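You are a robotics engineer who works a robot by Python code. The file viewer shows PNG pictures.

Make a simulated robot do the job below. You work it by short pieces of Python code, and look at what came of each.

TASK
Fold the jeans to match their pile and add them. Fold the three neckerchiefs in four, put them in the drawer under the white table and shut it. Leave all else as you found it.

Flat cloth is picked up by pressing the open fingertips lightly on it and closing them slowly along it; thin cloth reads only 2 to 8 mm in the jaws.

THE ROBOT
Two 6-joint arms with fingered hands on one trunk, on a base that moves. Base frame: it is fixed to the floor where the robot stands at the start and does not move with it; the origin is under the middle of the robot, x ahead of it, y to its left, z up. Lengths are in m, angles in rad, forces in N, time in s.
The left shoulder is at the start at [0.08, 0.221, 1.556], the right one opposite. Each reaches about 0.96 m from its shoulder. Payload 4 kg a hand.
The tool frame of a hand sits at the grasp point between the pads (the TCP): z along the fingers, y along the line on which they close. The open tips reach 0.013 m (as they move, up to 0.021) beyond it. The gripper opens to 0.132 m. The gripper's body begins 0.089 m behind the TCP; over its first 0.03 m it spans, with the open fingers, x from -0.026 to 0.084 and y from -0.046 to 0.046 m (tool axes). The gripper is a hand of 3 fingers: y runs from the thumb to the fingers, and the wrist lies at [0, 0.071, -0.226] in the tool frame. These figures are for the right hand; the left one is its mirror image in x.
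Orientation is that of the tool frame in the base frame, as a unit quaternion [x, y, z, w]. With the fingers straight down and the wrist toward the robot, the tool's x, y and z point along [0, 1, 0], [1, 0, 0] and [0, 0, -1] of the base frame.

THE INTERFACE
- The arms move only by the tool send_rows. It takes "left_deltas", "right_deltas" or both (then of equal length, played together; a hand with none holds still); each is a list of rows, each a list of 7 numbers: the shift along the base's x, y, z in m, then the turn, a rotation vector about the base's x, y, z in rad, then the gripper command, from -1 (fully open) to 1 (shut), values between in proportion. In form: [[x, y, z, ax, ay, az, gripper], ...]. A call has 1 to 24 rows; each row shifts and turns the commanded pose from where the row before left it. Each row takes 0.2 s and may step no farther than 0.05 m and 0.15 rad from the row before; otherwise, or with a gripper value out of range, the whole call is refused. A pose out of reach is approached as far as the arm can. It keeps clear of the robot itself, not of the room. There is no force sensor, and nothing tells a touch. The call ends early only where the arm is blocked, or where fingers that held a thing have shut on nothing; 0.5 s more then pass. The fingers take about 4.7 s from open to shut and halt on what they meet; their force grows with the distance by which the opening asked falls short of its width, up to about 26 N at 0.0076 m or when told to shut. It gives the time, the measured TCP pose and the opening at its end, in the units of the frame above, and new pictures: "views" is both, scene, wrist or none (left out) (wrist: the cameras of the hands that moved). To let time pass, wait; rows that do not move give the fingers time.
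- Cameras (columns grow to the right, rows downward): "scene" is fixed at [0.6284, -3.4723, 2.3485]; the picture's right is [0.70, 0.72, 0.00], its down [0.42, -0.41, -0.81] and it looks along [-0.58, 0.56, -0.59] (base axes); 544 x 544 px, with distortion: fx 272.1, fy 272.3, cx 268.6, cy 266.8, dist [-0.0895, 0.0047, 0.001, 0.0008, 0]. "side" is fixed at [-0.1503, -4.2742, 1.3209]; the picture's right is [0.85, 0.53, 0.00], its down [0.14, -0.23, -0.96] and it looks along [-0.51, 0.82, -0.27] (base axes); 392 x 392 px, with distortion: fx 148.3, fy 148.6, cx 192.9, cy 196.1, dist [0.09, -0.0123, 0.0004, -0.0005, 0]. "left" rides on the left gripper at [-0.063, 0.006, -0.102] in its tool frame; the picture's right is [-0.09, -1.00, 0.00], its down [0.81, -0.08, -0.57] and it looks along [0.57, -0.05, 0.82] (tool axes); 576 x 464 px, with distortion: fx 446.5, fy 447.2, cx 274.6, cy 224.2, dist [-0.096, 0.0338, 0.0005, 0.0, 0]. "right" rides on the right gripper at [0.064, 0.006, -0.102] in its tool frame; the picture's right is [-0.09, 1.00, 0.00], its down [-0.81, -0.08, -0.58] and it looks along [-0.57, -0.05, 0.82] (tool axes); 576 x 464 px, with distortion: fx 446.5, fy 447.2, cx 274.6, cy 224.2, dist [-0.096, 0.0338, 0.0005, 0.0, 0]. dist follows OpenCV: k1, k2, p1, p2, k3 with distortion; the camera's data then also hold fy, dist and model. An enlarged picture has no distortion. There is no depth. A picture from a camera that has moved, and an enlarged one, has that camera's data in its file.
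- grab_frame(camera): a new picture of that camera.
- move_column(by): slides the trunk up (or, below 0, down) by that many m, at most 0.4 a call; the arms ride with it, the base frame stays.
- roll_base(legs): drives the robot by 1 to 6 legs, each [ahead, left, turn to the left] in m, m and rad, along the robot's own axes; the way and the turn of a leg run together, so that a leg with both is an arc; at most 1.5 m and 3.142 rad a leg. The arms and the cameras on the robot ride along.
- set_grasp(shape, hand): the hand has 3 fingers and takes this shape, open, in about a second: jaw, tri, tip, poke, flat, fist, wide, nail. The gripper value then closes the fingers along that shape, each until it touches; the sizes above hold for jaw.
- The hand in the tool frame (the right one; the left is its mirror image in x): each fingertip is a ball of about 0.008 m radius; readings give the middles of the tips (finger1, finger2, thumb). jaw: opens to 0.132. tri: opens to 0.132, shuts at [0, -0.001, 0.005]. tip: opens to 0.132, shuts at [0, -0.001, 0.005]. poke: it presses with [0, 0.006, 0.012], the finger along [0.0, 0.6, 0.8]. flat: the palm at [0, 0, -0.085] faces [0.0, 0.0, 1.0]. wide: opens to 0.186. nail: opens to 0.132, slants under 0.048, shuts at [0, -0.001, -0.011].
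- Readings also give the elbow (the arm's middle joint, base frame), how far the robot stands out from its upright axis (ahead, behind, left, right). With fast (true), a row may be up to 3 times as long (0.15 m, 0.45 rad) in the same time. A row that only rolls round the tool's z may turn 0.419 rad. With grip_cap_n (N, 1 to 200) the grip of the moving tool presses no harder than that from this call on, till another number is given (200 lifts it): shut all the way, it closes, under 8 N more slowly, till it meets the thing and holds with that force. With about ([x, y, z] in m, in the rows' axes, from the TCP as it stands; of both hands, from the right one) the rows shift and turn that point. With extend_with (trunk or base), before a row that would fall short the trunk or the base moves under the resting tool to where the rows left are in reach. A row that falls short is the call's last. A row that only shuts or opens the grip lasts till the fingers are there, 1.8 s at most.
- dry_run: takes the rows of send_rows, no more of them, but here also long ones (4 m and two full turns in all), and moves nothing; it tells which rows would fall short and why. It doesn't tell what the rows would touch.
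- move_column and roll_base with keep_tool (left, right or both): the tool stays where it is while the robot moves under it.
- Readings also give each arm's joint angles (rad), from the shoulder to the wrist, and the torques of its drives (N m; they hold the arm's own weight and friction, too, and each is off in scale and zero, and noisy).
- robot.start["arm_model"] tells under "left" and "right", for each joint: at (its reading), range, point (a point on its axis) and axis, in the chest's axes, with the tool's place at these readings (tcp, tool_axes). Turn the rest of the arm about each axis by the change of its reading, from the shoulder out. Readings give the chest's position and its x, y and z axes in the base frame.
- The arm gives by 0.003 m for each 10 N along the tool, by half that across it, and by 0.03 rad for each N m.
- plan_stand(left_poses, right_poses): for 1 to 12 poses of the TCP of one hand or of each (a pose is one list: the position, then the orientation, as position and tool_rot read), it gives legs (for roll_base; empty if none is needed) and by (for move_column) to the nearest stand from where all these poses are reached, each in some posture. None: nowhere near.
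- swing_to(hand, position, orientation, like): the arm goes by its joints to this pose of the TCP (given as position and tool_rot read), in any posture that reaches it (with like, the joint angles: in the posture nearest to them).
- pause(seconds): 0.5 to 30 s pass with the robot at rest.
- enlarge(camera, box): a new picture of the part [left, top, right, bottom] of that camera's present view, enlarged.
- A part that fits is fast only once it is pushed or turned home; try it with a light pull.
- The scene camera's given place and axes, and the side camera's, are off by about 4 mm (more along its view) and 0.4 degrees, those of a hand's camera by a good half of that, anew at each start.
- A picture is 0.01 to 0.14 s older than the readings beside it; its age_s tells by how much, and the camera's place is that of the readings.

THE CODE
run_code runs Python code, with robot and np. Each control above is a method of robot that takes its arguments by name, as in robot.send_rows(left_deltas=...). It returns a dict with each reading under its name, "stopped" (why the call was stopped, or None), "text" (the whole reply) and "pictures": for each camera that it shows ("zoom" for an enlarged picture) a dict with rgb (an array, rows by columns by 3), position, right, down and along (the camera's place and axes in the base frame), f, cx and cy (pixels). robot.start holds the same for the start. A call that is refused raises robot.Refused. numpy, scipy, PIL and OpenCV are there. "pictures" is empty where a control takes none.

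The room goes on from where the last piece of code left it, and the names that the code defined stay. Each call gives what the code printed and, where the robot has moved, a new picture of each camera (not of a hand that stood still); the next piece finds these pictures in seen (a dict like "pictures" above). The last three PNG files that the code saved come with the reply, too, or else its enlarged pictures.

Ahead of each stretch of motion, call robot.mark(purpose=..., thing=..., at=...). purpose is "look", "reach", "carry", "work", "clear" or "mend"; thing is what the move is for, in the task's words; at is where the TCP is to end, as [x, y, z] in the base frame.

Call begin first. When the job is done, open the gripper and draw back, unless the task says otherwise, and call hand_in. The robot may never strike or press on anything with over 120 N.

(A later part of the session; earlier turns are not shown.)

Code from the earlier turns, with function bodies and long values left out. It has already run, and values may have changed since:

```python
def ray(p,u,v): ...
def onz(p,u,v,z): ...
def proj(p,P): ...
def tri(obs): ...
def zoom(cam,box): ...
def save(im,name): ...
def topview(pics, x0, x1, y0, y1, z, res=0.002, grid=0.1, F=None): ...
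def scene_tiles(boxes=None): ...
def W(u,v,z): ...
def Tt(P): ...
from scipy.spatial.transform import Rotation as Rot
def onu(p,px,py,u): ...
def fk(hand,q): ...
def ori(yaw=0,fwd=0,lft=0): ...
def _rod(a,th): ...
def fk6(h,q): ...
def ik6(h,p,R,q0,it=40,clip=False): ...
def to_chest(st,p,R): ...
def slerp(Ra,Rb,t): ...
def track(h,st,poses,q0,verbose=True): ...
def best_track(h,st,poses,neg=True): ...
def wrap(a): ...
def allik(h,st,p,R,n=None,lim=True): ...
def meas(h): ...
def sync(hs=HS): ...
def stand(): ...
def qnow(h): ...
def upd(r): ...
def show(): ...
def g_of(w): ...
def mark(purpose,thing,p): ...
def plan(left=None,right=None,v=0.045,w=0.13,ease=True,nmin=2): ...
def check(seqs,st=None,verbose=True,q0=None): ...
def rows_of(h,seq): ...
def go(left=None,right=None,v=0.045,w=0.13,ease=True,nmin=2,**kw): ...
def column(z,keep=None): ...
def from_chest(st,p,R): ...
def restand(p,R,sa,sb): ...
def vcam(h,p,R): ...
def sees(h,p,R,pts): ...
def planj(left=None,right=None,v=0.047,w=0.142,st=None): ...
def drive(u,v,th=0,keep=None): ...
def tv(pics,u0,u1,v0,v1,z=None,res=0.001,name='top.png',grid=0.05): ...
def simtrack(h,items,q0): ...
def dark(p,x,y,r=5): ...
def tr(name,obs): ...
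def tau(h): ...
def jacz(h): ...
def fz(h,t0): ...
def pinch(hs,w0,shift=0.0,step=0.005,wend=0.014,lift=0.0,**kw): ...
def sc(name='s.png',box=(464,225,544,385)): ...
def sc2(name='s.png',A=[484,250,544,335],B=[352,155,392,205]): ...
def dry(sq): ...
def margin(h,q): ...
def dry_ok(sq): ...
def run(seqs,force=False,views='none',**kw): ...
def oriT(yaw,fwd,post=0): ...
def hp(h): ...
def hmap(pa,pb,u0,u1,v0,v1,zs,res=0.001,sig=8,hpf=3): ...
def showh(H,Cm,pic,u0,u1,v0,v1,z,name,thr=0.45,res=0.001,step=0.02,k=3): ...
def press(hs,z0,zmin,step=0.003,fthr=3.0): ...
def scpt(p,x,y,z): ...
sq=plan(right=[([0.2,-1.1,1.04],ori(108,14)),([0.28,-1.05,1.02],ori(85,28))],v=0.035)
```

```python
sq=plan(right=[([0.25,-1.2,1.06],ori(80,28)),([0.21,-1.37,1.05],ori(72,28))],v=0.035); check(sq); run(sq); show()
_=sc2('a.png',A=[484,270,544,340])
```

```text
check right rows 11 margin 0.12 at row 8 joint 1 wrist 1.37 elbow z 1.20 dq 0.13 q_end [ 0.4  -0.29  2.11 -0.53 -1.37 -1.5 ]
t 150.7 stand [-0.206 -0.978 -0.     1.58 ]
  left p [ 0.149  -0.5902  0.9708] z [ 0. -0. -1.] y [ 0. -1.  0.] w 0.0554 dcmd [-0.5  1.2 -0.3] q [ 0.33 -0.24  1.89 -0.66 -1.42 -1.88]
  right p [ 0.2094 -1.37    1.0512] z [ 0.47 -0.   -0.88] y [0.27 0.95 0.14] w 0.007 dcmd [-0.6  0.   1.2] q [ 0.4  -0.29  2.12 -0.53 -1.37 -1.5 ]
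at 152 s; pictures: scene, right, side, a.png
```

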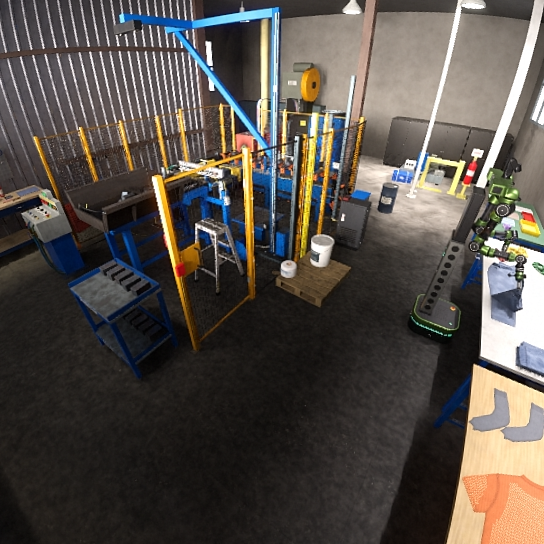

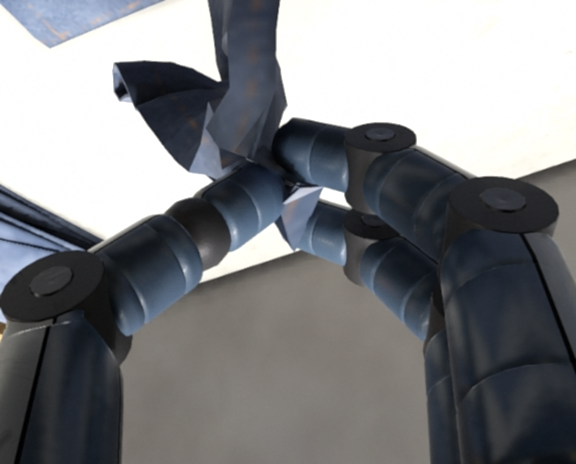

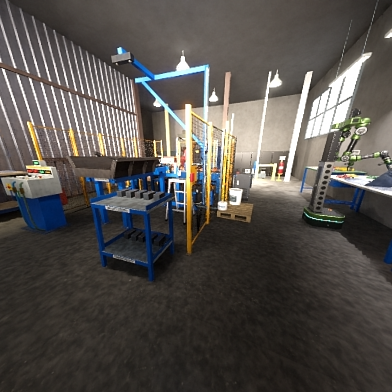

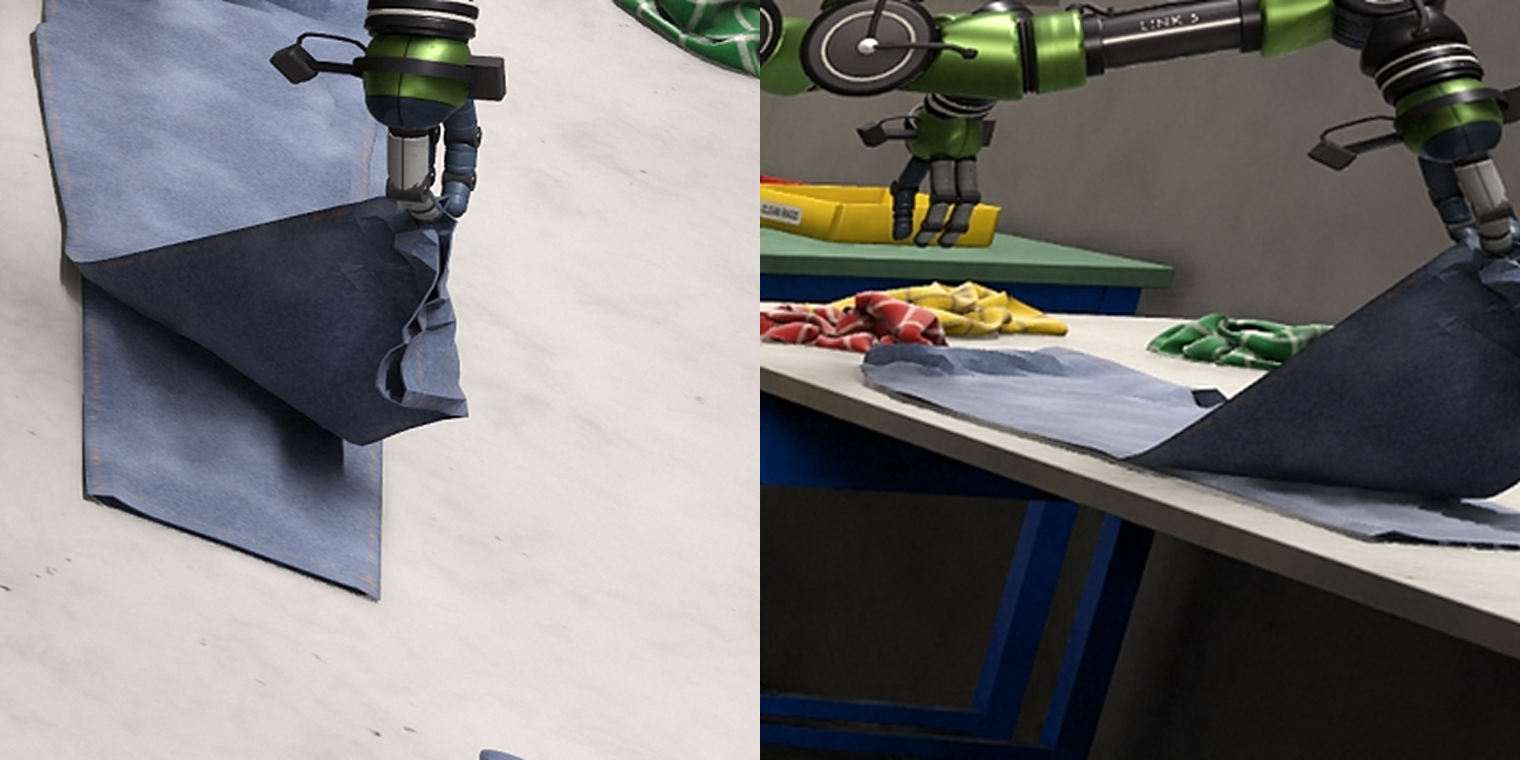

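```python
mark('work','jeans',[0.105,-0.915,0.84])
sq=plan(right=[([0.19,-1.33,0.99],ori(78,24)),([0.18,-1.15,0.97],ori(88,20)),([0.16,-1.02,0.92],ori(98,18)),([0.11,-0.93,0.86],ori(108,15))],v=0.03); check(sq); run(sq); show()
_=sc2('a.png',A=[484,262,534,325])
```

```text
check right rows 19 margin 0.03 at row 5 joint 1 wrist 1.27 elbow z 1.20 dq 0.13 q_end [-1.14  0.04  1.23 -0.67 -1.75 -0.61]
t 157.5 stand [-0.206 -0.978 -0.     1.58 ]
  left p [ 0.1491 -0.5894  0.9704] z [ 0. -0. -1.] y [ 0. -1.  0.] w 0.0554 dcmd [-0.4  2.  -0.7] q [ 0.33 -0.24  1.89 -0.66 -1.42 -1.88]
  right p [ 0.1093 -0.9296  0.8611] z [ 0.26 -0.01 -0.97] y [-0.3   0.95 -0.09] w 0.0054 dcmd [-0.7  0.4  1.1] q [-1.14  0.04  1.24 -0.67 -1.76 -0.62]
at 158 s; pictures: scene, right, side, a.png
```

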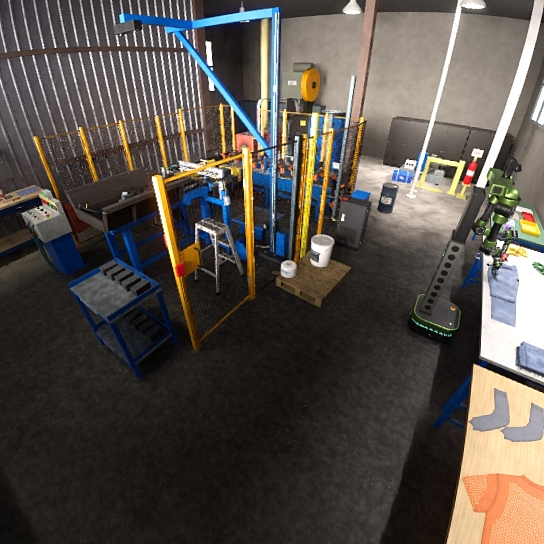

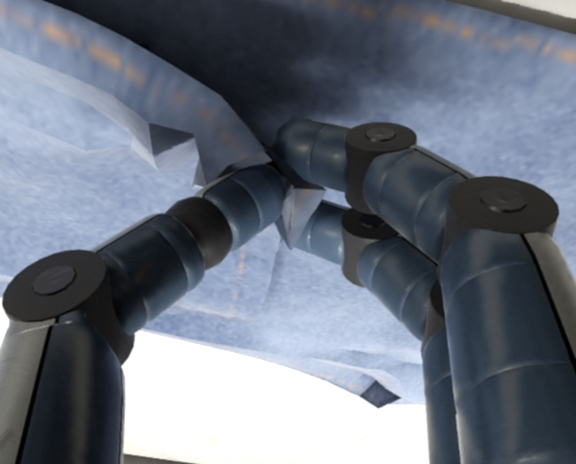

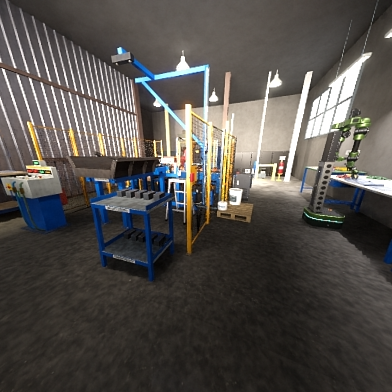

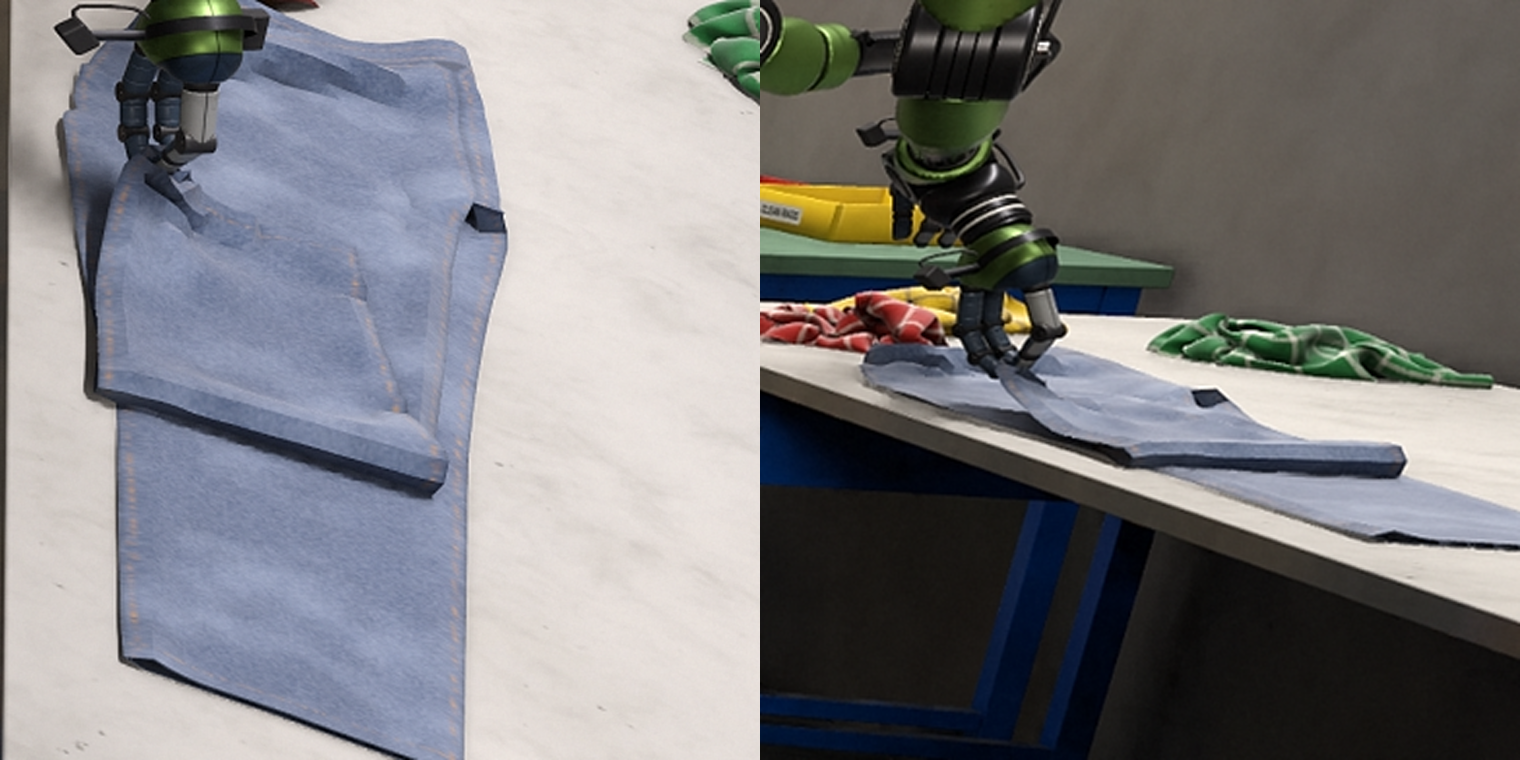

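```python
go(right=[([0.102,-0.92,0.834],ori(108,12))],v=0.012)
mark('clear','jeans',[0.1,-0.91,0.88])
g1=g_of(0.04)
go(right=[([0.101,-0.916,0.835],ori(108,12),g1)],nmin=5)
go(right=[([0.10,-0.905,0.85],ori(108,12),g1),([0.105,-0.92,0.885],ori(108,12),g1)],v=0.02)
mark('reach','jeans',[0.122,-1.495,0.816])
sq=plan(right=[([0.14,-1.15,0.92],ori(95,8),g1),([0.115,-1.44,0.90],ori(75,0),g1),([0.112,-1.495,0.875],ori(70,0),g1)],v=0.048); check(sq); run(sq); show()
P=hp('right'); tv([P],0.05,0.25,-1.6,-1.4,z=0.809,res=0.0003,name='b.png',grid=0.02)
_=sc2('a.png',A=[484,262,534,325])
```

```text
check right rows 14 margin 0.08 at row 7 joint 1 wrist 1.18 elbow z 1.20 dq 0.19 q_end [ 0.72 -0.05  1.42 -0.7  -1.18 -1.73]
t 165.3 stand [-0.206 -0.978 -0.     1.58 ]
  left p [ 0.1489 -0.5905  0.9709] z [ 0. -0. -1.] y [ 0. -1.  0.] w 0.0554 dcmd [-0.6  0.9 -0.2] q [ 0.33 -0.24  1.89 -0.66 -1.42 -1.88]
  right p [ 0.111  -1.4956  0.8757] z [-0.  0. -1.] y [0.34 0.94 0.  ] w 0.0395 dcmd [-1.  -0.6  0.7] q [ 0.73 -0.05  1.43 -0.7  -1.18 -1.74]
at 165 s; pictures: scene, right, side, b.png, a.png
```

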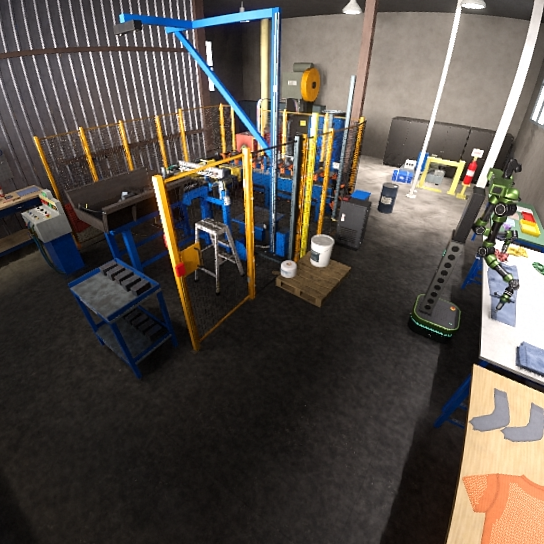

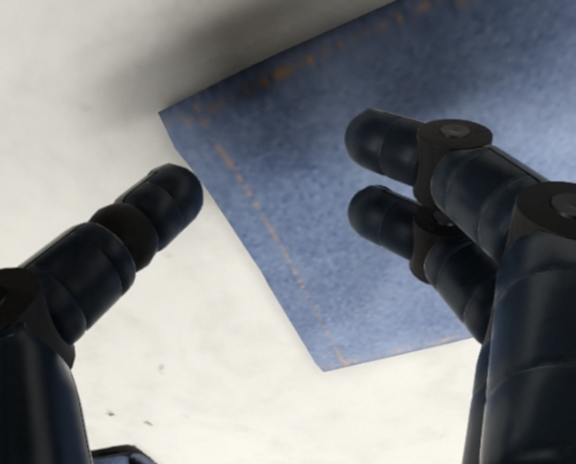

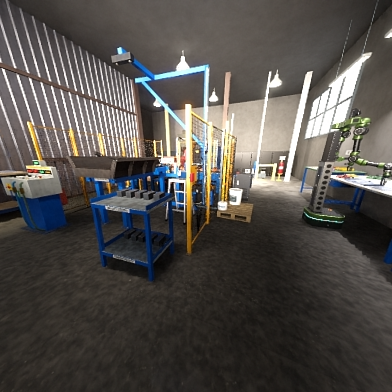

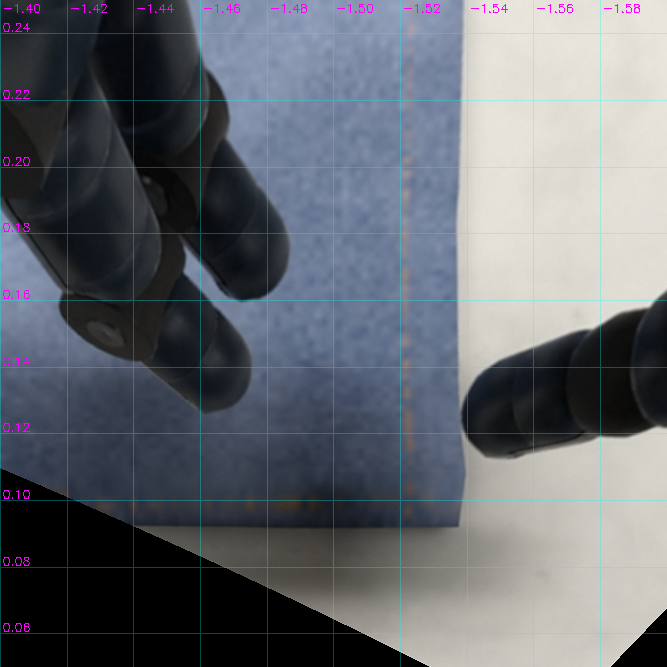

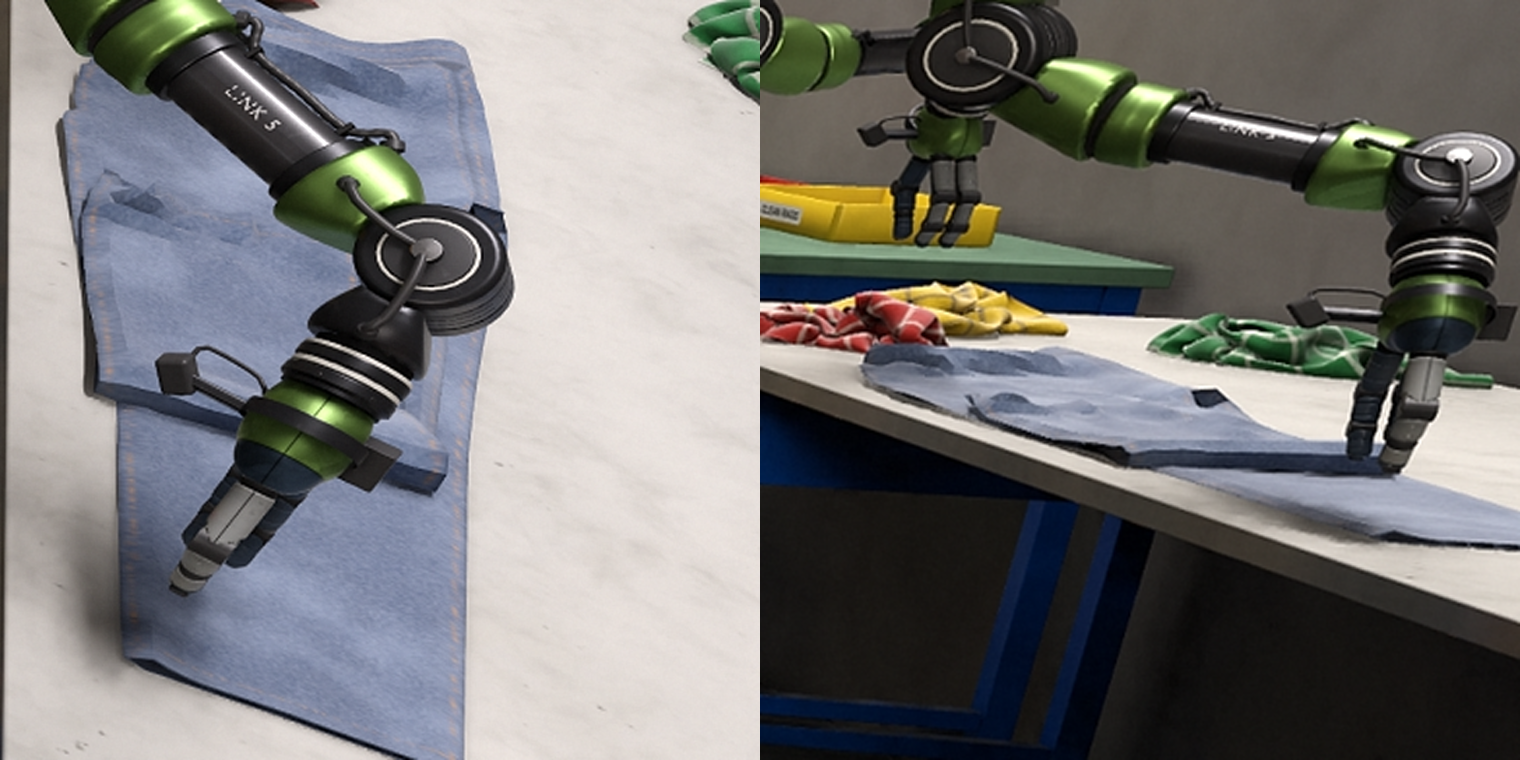

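```python
g1=g_of(0.037)
go(right=[([0.113,-1.503,0.83],ori(70),g1),([0.113,-1.503,0.8135],ori(70),g1)],v=[0.02,0.008]); show()
pinch(['right'],0.037,0.8,grip_cap_n=14); show(); A=hp('right')['rgb']
mark('work','jeans',[0.11,-0.98,0.845])
go(right=[([0.125,-1.475,0.86],ori(72,5)),([0.19,-1.37,0.97],ori(76,20))],v=[0.015,0.03]); show()
_=sc2('a.png',A=[484,270,544,340]); save(A,'b.png')
```

```text
t 167.0 stand [-0.206 -0.978 -0.     1.58 ]
  left p [ 0.1489 -0.59    0.9706] z [ 0. -0. -1.] y [ 0. -1.  0.] w 0.0554 dcmd [-0.6  1.5 -0.5] q [ 0.33 -0.24  1.89 -0.66 -1.42 -1.88]
  right p [ 0.1126 -1.5036  0.8164] z [ 0. -0. -1.] y [0.34 0.94 0.  ] w 0.038 dcmd [-0.4 -0.6  2.9] q [ 0.74  0.04  1.15 -0.77 -1.03 -1.6 ]
t 169.4 stand [-0.206 -0.978 -0.     1.58 ]
  left p [ 0.1488 -0.5897  0.9706] z [ 0. -0. -1.] y [ 0. -1.  0.] w 0.0554 dcmd [-0.7  1.8 -0.5] q [ 0.33 -0.24  1.89 -0.66 -1.42 -1.88]
  right p [ 0.117  -1.4924  0.8172] z [ 0. -0. -1.] y [ 0.34  0.94 -0.  ] w 0.0 dcmd [-0.  -0.3  3.7] q [ 0.71  0.02  1.16 -0.77 -1.05 -1.58]
t 172.1 stand [-0.206 -0.978 -0.     1.58 ]
  left p [ 0.1491 -0.5901  0.9708] z [ 0. -0. -1.] y [ 0. -1.  0.] w 0.0554 dcmd [-0.4  1.3 -0.3] q [ 0.33 -0.24  1.89 -0.66 -1.42 -1.88]
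  right p [ 0.1899 -1.3701  0.971 ] z [ 0.34 -0.   -0.94] y [0.22 0.97 0.08] w 0.0 dcmd [-0.1 -0.1  1. ] q [ 0.38 -0.29  1.91 -0.6  -1.27 -1.51]
at 173 s; pictures: scene, right, side, a.png, b.png
```

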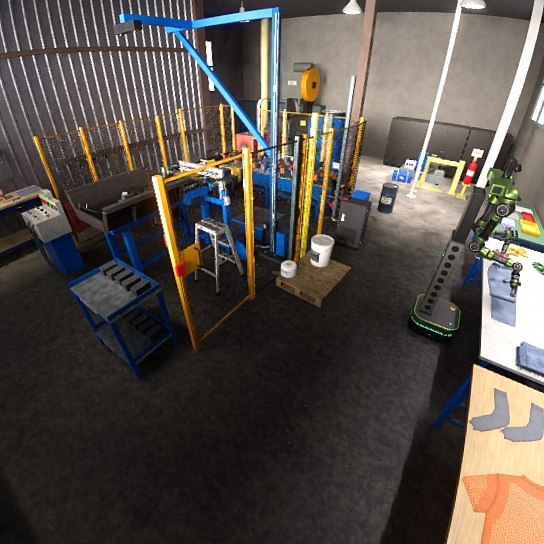

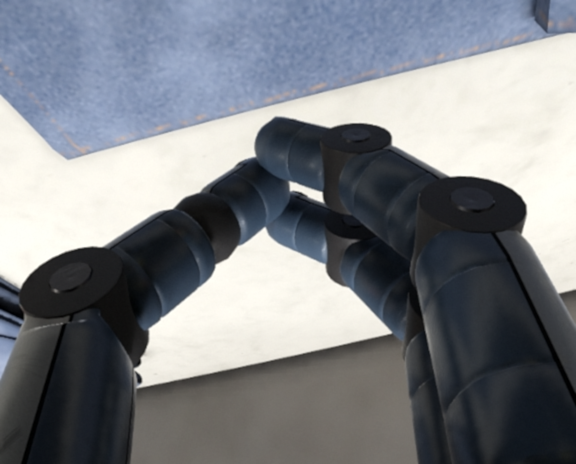

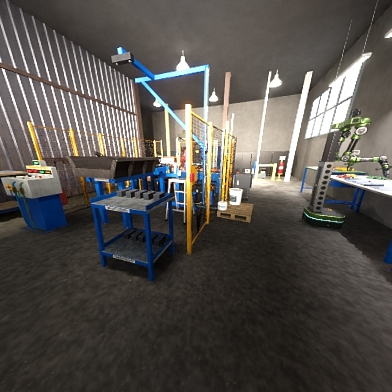

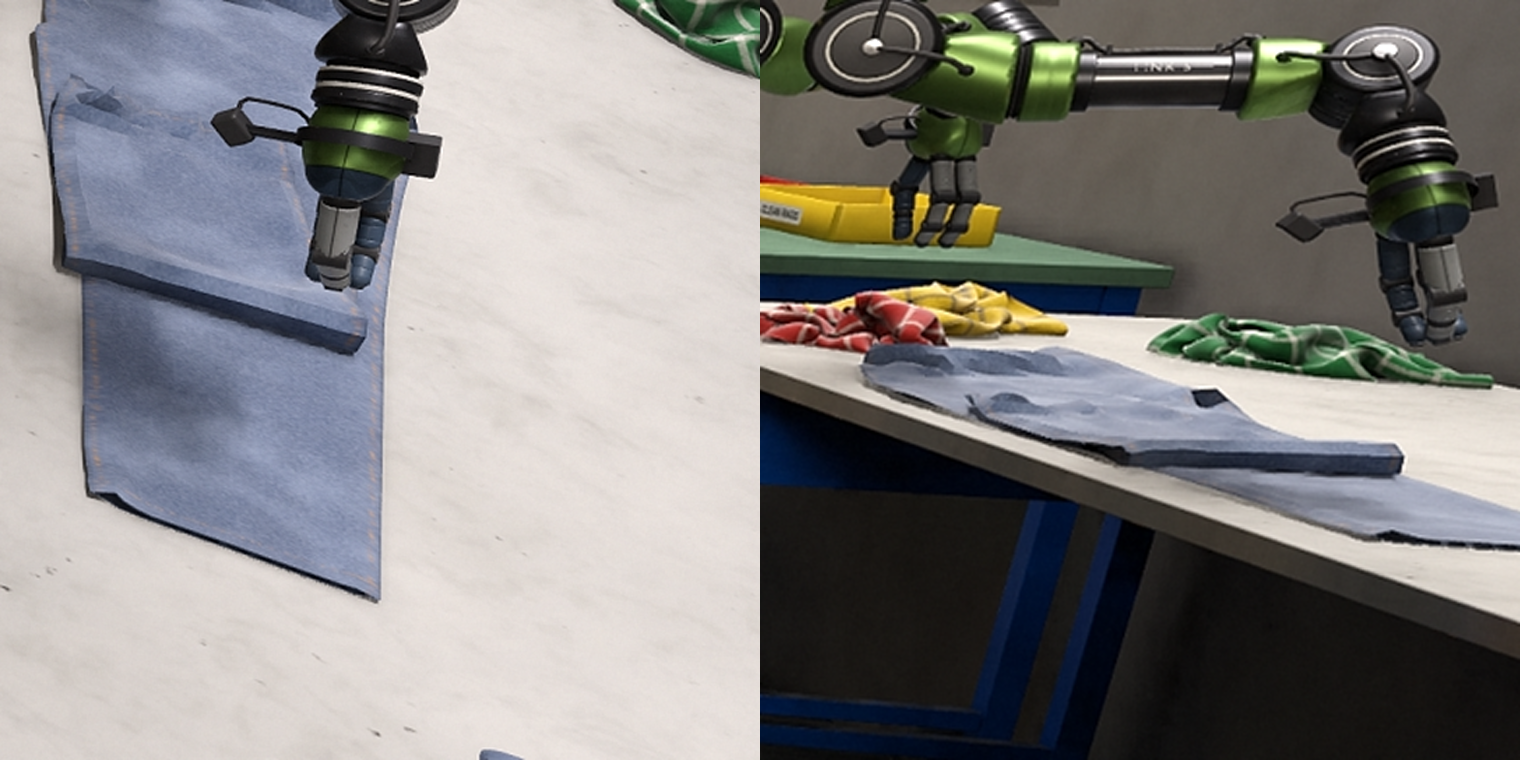

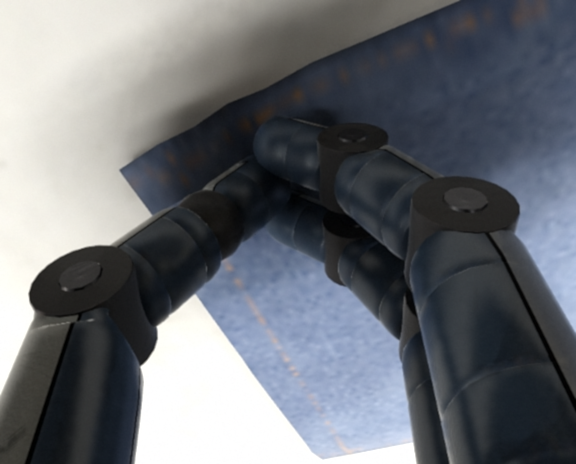

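```python
def rx(R,a): return R@Rot.from_euler('x',a,degrees=True).as_matrix()
mark('mend','jeans',[0.116,-1.493,0.815])
g1=g_of(0.056); Rg=rx(ori(70),-2)
go(right=[([0.13,-1.47,0.88],ori(72,5),g1),([0.116,-1.493,0.835],Rg,g1)],v=[0.02,0.018])
go(right=[([0.116,-1.493,0.8135],Rg,g1)],v=0.008); show()
pinch(['right'],0.056,0.8,step=0.004,grip_cap_n=20); show()
```

```text
t 179.4 stand [-0.206 -0.978 -0.     1.58 ]
  left p [ 0.1489 -0.59    0.9706] z [ 0. -0. -1.] y [ 0. -1.  0.] w 0.0554 dcmd [-0.6  1.5 -0.5] q [ 0.33 -0.24  1.89 -0.66 -1.42 -1.88]
  right p [ 0.1159 -1.4928  0.8165] z [ 0.01  0.03 -1.  ] y [0.34 0.94 0.03] w 0.0558 dcmd [-0.1  0.2  3. ] q [ 0.73  0.03  1.16 -0.73 -1.04 -1.62]
t 182.5 stand [-0.206 -0.978 -0.     1.58 ]
  left p [ 0.149  -0.5904  0.9709] z [ 0. -0. -1.] y [ 0. -1.  0.] w 0.0554 dcmd [-0.5  1.  -0.2] q [ 0.33 -0.24  1.89 -0.66 -1.42 -1.88]
  right p [ 0.122  -1.4746  0.8149] z [ 0.01  0.03 -1.  ] y [0.34 0.94 0.03] w 0.0118 dcmd [-0.6  0.3  1.4] q [ 0.68  0.01  1.18 -0.73 -1.08 -1.58]
at 183 s; pictures: scene, right, side
```

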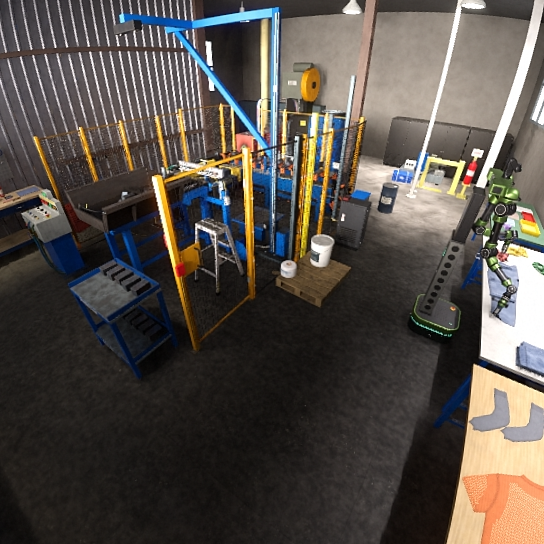

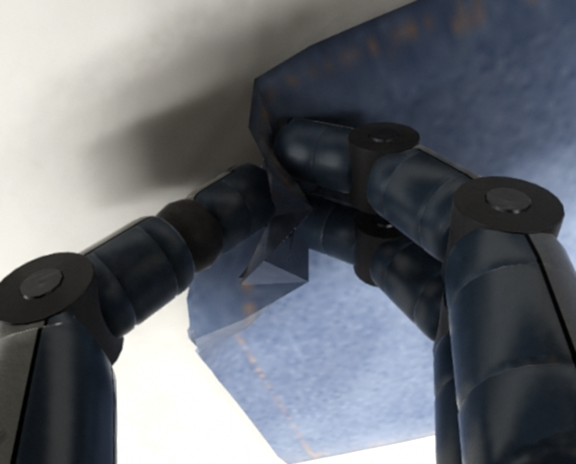

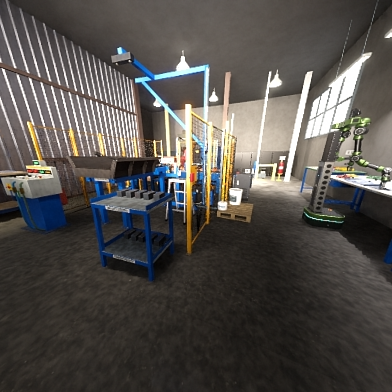

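```python
mark('work','jeans',[0.13,-1.04,0.85])
sq=plan(right=[([0.132,-1.455,0.86],ori(72,5)),([0.185,-1.34,0.955],ori(78,18)),([0.18,-1.2,0.955],ori(88,18)),([0.16,-1.11,0.915],ori(98,15)),([0.13,-1.05,0.868],ori(105,10))],v=[0.018,0.03,0.03,0.03,0.025]); check(sq); run(sq); show()
_=sc2('a.png',A=[484,262,534,325])
```

```text
check right rows 21 margin 0.07 at row 11 joint 1 wrist 1.07 elbow z 1.20 dq 0.13 q_end [-0.83 -0.18  1.51 -0.69 -1.65 -0.88]
t 187.3 stand [-0.206 -0.978 -0.     1.58 ]
  left p [ 0.149  -0.5897  0.9706] z [ 0. -0. -1.] y [ 0. -1.  0.] w 0.0554 dcmd [-0.5  1.7 -0.5] q [ 0.33 -0.24  1.89 -0.66 -1.42 -1.88]
  right p [ 0.1295 -1.0487  0.8695] z [ 0.18 -0.   -0.98] y [-0.26  0.97 -0.05] w 0.0103 dcmd [-0.5  1.3  1.5] q [-0.83 -0.18  1.52 -0.7  -1.66 -0.88]
at 187 s; pictures: scene, right, side, a.png
```

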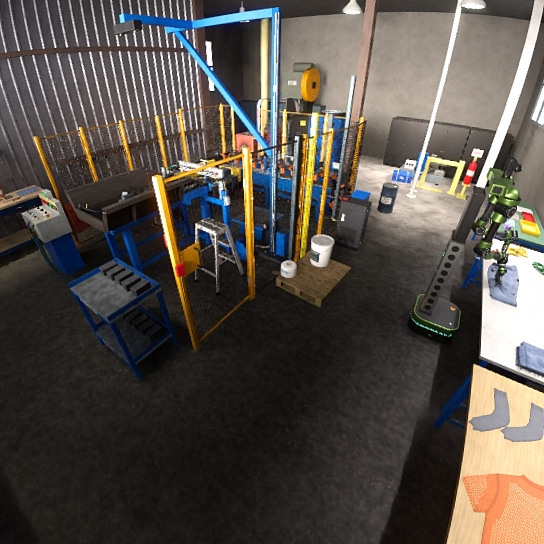

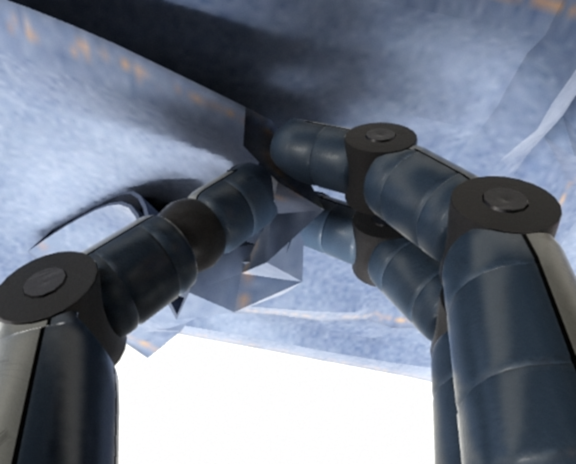

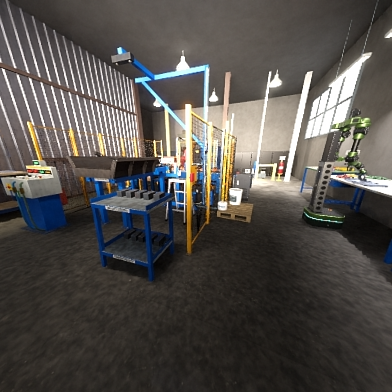

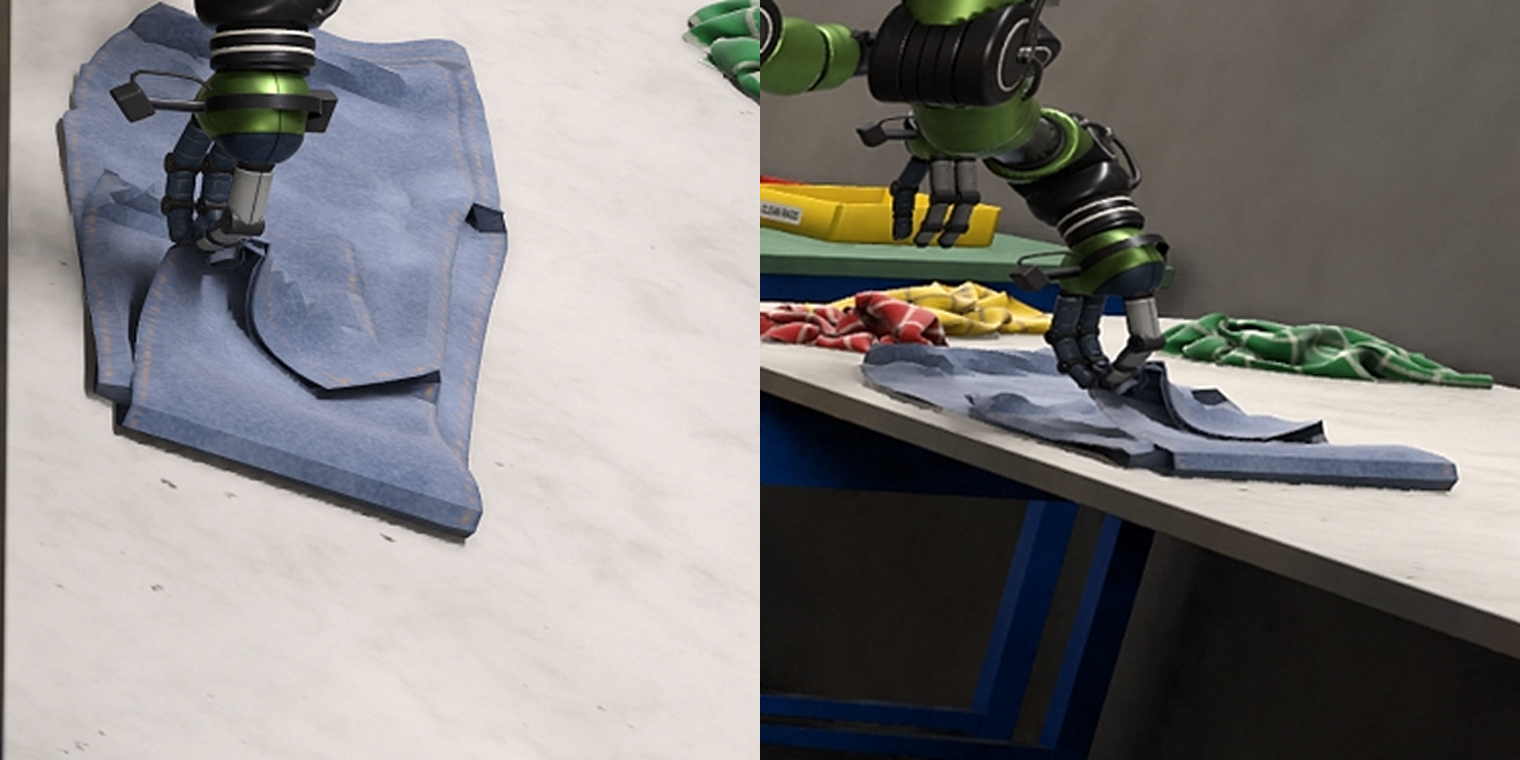

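```python
sq=plan(right=[([0.145,-1.055,0.93],ori(130,5))],v=0.02,w=0.09); check(sq); run(sq); show()
_=sc2('a.png',A=[484,262,534,325])
```

```text
check right rows 6 margin 0.18 at row 5 joint 1 wrist 1.53 elbow z 1.20 dq 0.11 q_end [-0.77 -0.25  1.76 -0.76 -1.53 -1.44]
t 189.7 stand [-0.206 -0.978 -0.     1.58 ]
  left p [ 0.149  -0.5898  0.9706] z [ 0. -0. -1.] y [ 0. -1.  0.] w 0.0554 dcmd [-0.5  1.6 -0.5] q [ 0.33 -0.24  1.89 -0.66 -1.42 -1.88]
  right p [ 0.1442 -1.0549  0.9308] z [ 0.08 -0.   -1.  ] y [-0.64  0.77 -0.06] w 0.0078 dcmd [-0.8  0.1  0.8] q [-0.77 -0.25  1.77 -0.76 -1.53 -1.44]
at 190 s; pictures: scene, right, side, a.png
```

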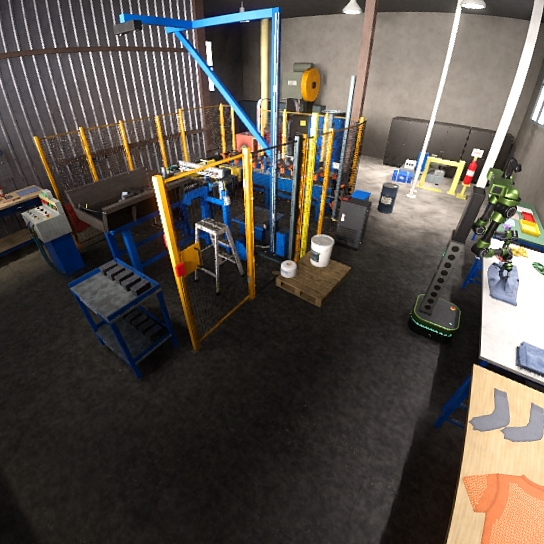

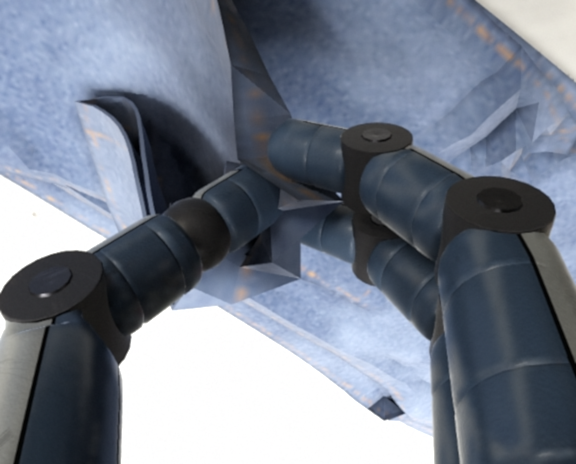

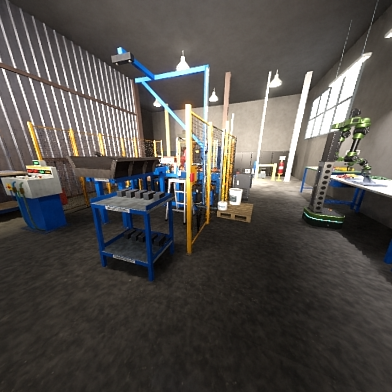

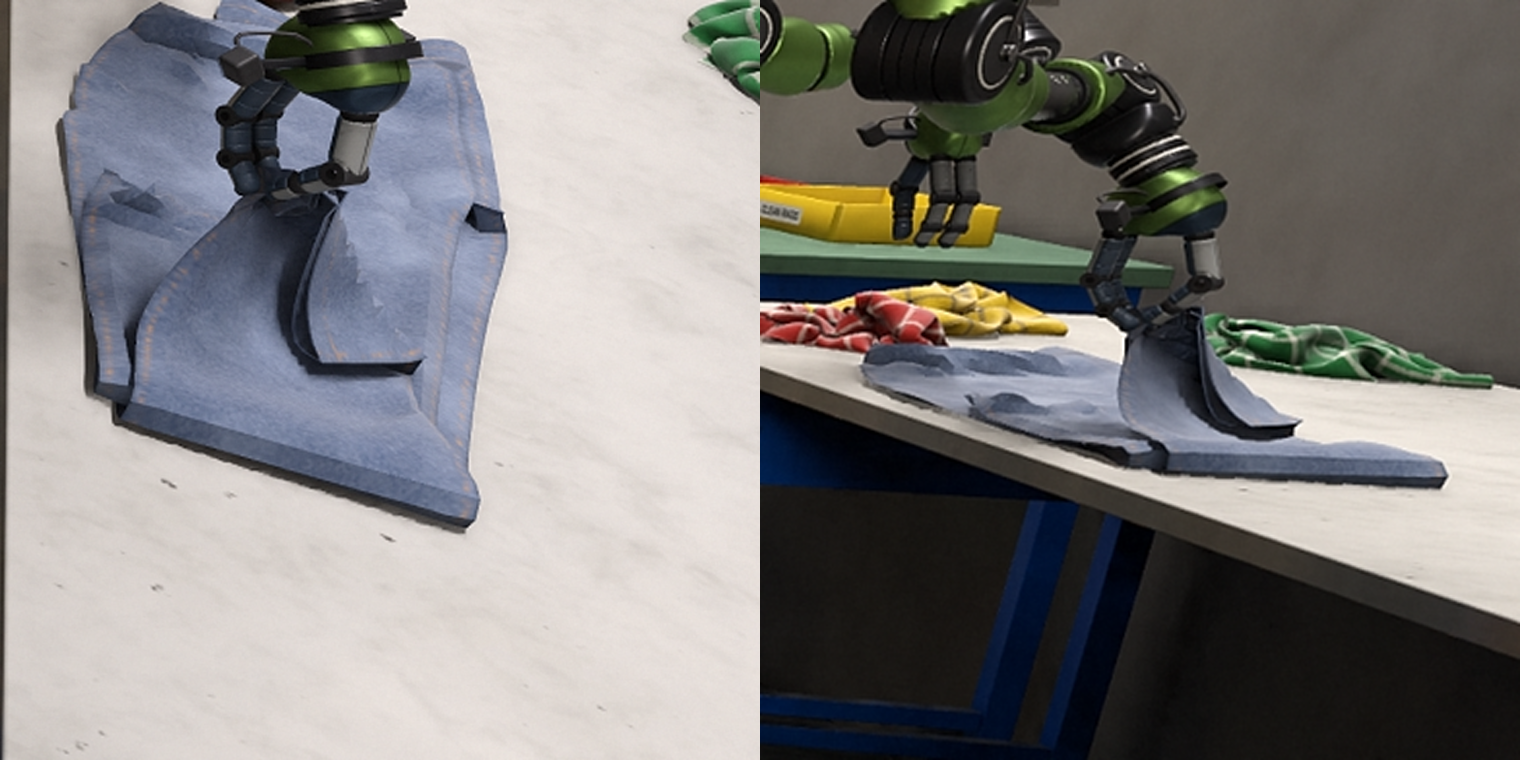

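```python
go(right=[([0.13,-1.02,0.885],ori(122,8)),([0.122,-0.995,0.85],ori(115,8))],v=0.02)
g1=g_of(0.05)
go(right=[([0.121,-0.992,0.85],ori(115,8),g1)],nmin=7)
go(right=[([0.118,-0.98,0.875],ori(112,8),g1),([0.15,-1.06,0.93],ori(100,3),g1)],v=0.025); show()
PR11=hp('right'); tv([PR11],0.08,0.34,-1.27,-0.93,z=0.828,res=0.0004,name='b.png',grid=0.02)
_=sc2('a.png',A=[484,262,534,325])
```

```text
t 195.7 stand [-0.206 -0.978 -0.     1.58 ]
  left p [ 0.1491 -0.5898  0.9706] z [ 0. -0. -1.] y [ 0. -1.  0.] w 0.0554 dcmd [-0.4  1.6 -0.5] q [ 0.33 -0.24  1.89 -0.66 -1.42 -1.88]
  right p [ 0.1493 -1.0599  0.931 ] z [ 0.05 -0.   -1.  ] y [-0.18  0.98 -0.01] w 0.0498 dcmd [-0.7  0.1  1. ] q [-0.69 -0.14  1.68 -0.65 -1.84 -1.12]
at 196 s; pictures: scene, right, side, b.png, a.png
```

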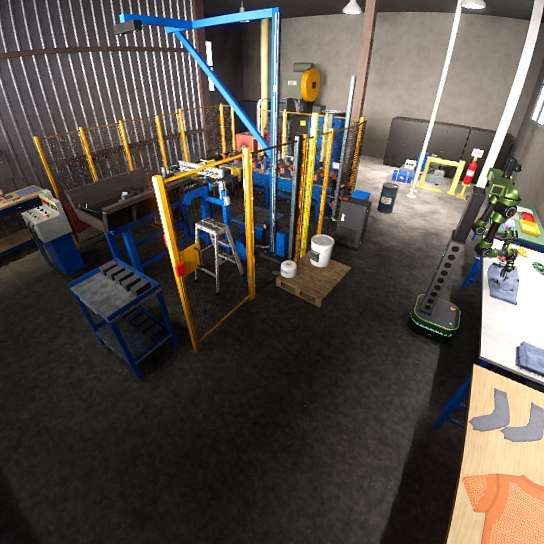

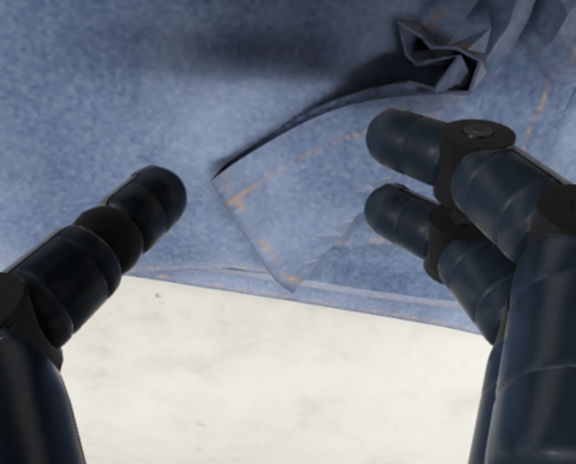

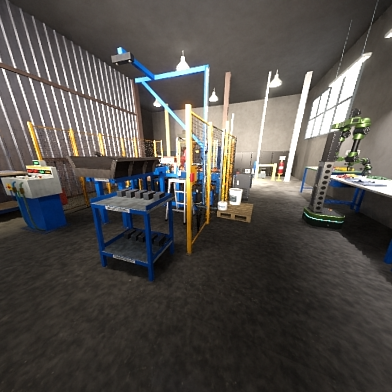

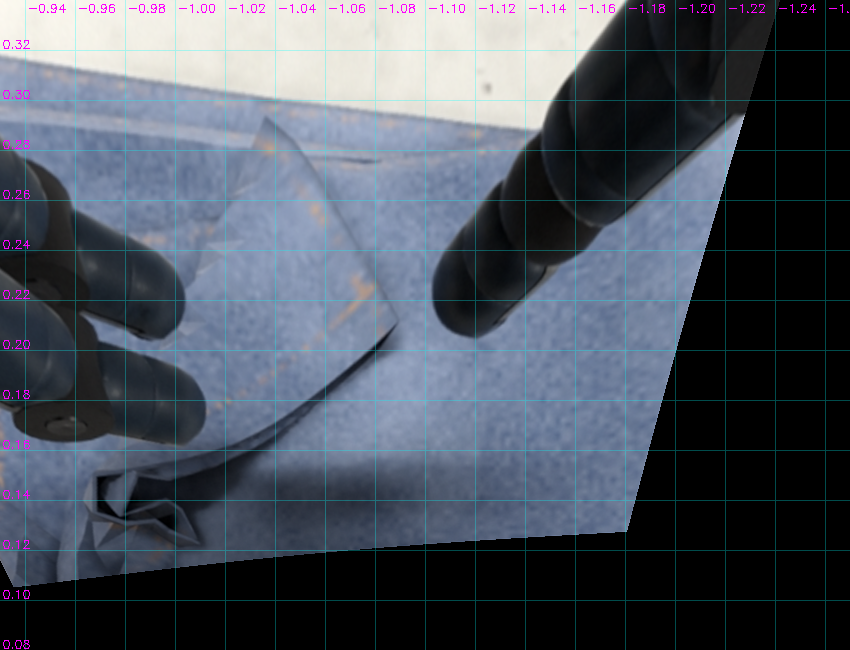

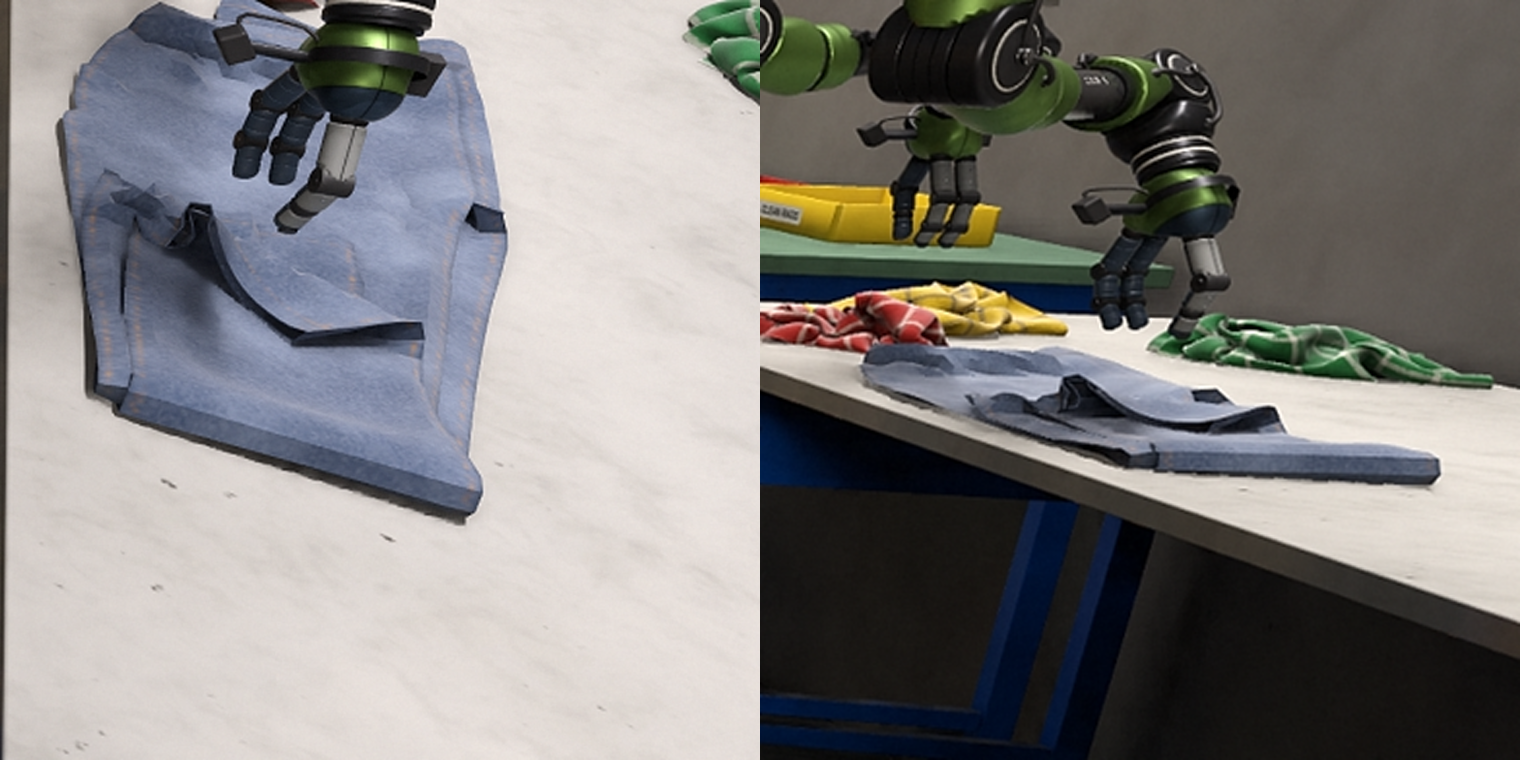

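```python
mark('mend','jeans',[0.222,-1.047,0.827])
g1=g_of(0.05); Rg=rx(ori(76),-3)
sq=plan(right=[([0.2,-1.05,0.88],ori(88,2),g1),([0.222,-1.046,0.85],Rg,g1),([0.222,-1.046,0.831],Rg,g1)],v=[0.03,0.02,0.01]); check(sq); run(sq); show()
press(['right'],0.831,0.822,step=0.004,fthr=1.8)
A=hp('right')['rgb']
pinch(['right'],0.05,0.8,step=0.004,grip_cap_n=16); show(); save(A,'a.png')
```

```text
check right rows 8 margin 0.18 at row 0 joint 4 wrist 1.67 elbow z 1.20 dq 0.13 q_end [-0.53  0.2   0.99 -0.45 -1.67 -0.73]
t 197.7 stand [-0.206 -0.978 -0.     1.58 ]
  left p [ 0.1488 -0.5894  0.9705] z [ 0. -0. -1.] y [ 0. -1.  0.] w 0.0554 dcmd [-0.7  2.  -0.6] q [ 0.34 -0.24  1.89 -0.66 -1.42 -1.88]
  right p [ 0.2206 -1.0455  0.8325] z [ 0.01  0.05 -1.  ] y [0.24 0.97 0.05] w 0.05 dcmd [-1.4  0.5  1.5] q [-0.52  0.2   1.01 -0.45 -1.68 -0.74]
right cmd 0.8270 meas 0.8293 give 0.8 F 0.9
right cmd 0.8230 meas 0.8265 give 2.0 F 3.4
t 201.9 stand [-0.206 -0.978 -0.     1.58 ]
  left p [ 0.1488 -0.5897  0.9706] z [ 0. -0. -1.] y [ 0. -1.  0.] w 0.0554 dcmd [-0.7  1.8 -0.5] q [ 0.33 -0.24  1.89 -0.66 -1.42 -1.88]
  right p [ 0.2254 -1.0298  0.8253] z [ 0.01  0.05 -1.  ] y [0.24 0.97 0.05] w 0.0127 dcmd [-0.7 -0.1  2.3] q [-0.55  0.25  0.9  -0.44 -1.64 -0.7 ]
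at 202 s; pictures: scene, right, side, a.png
```

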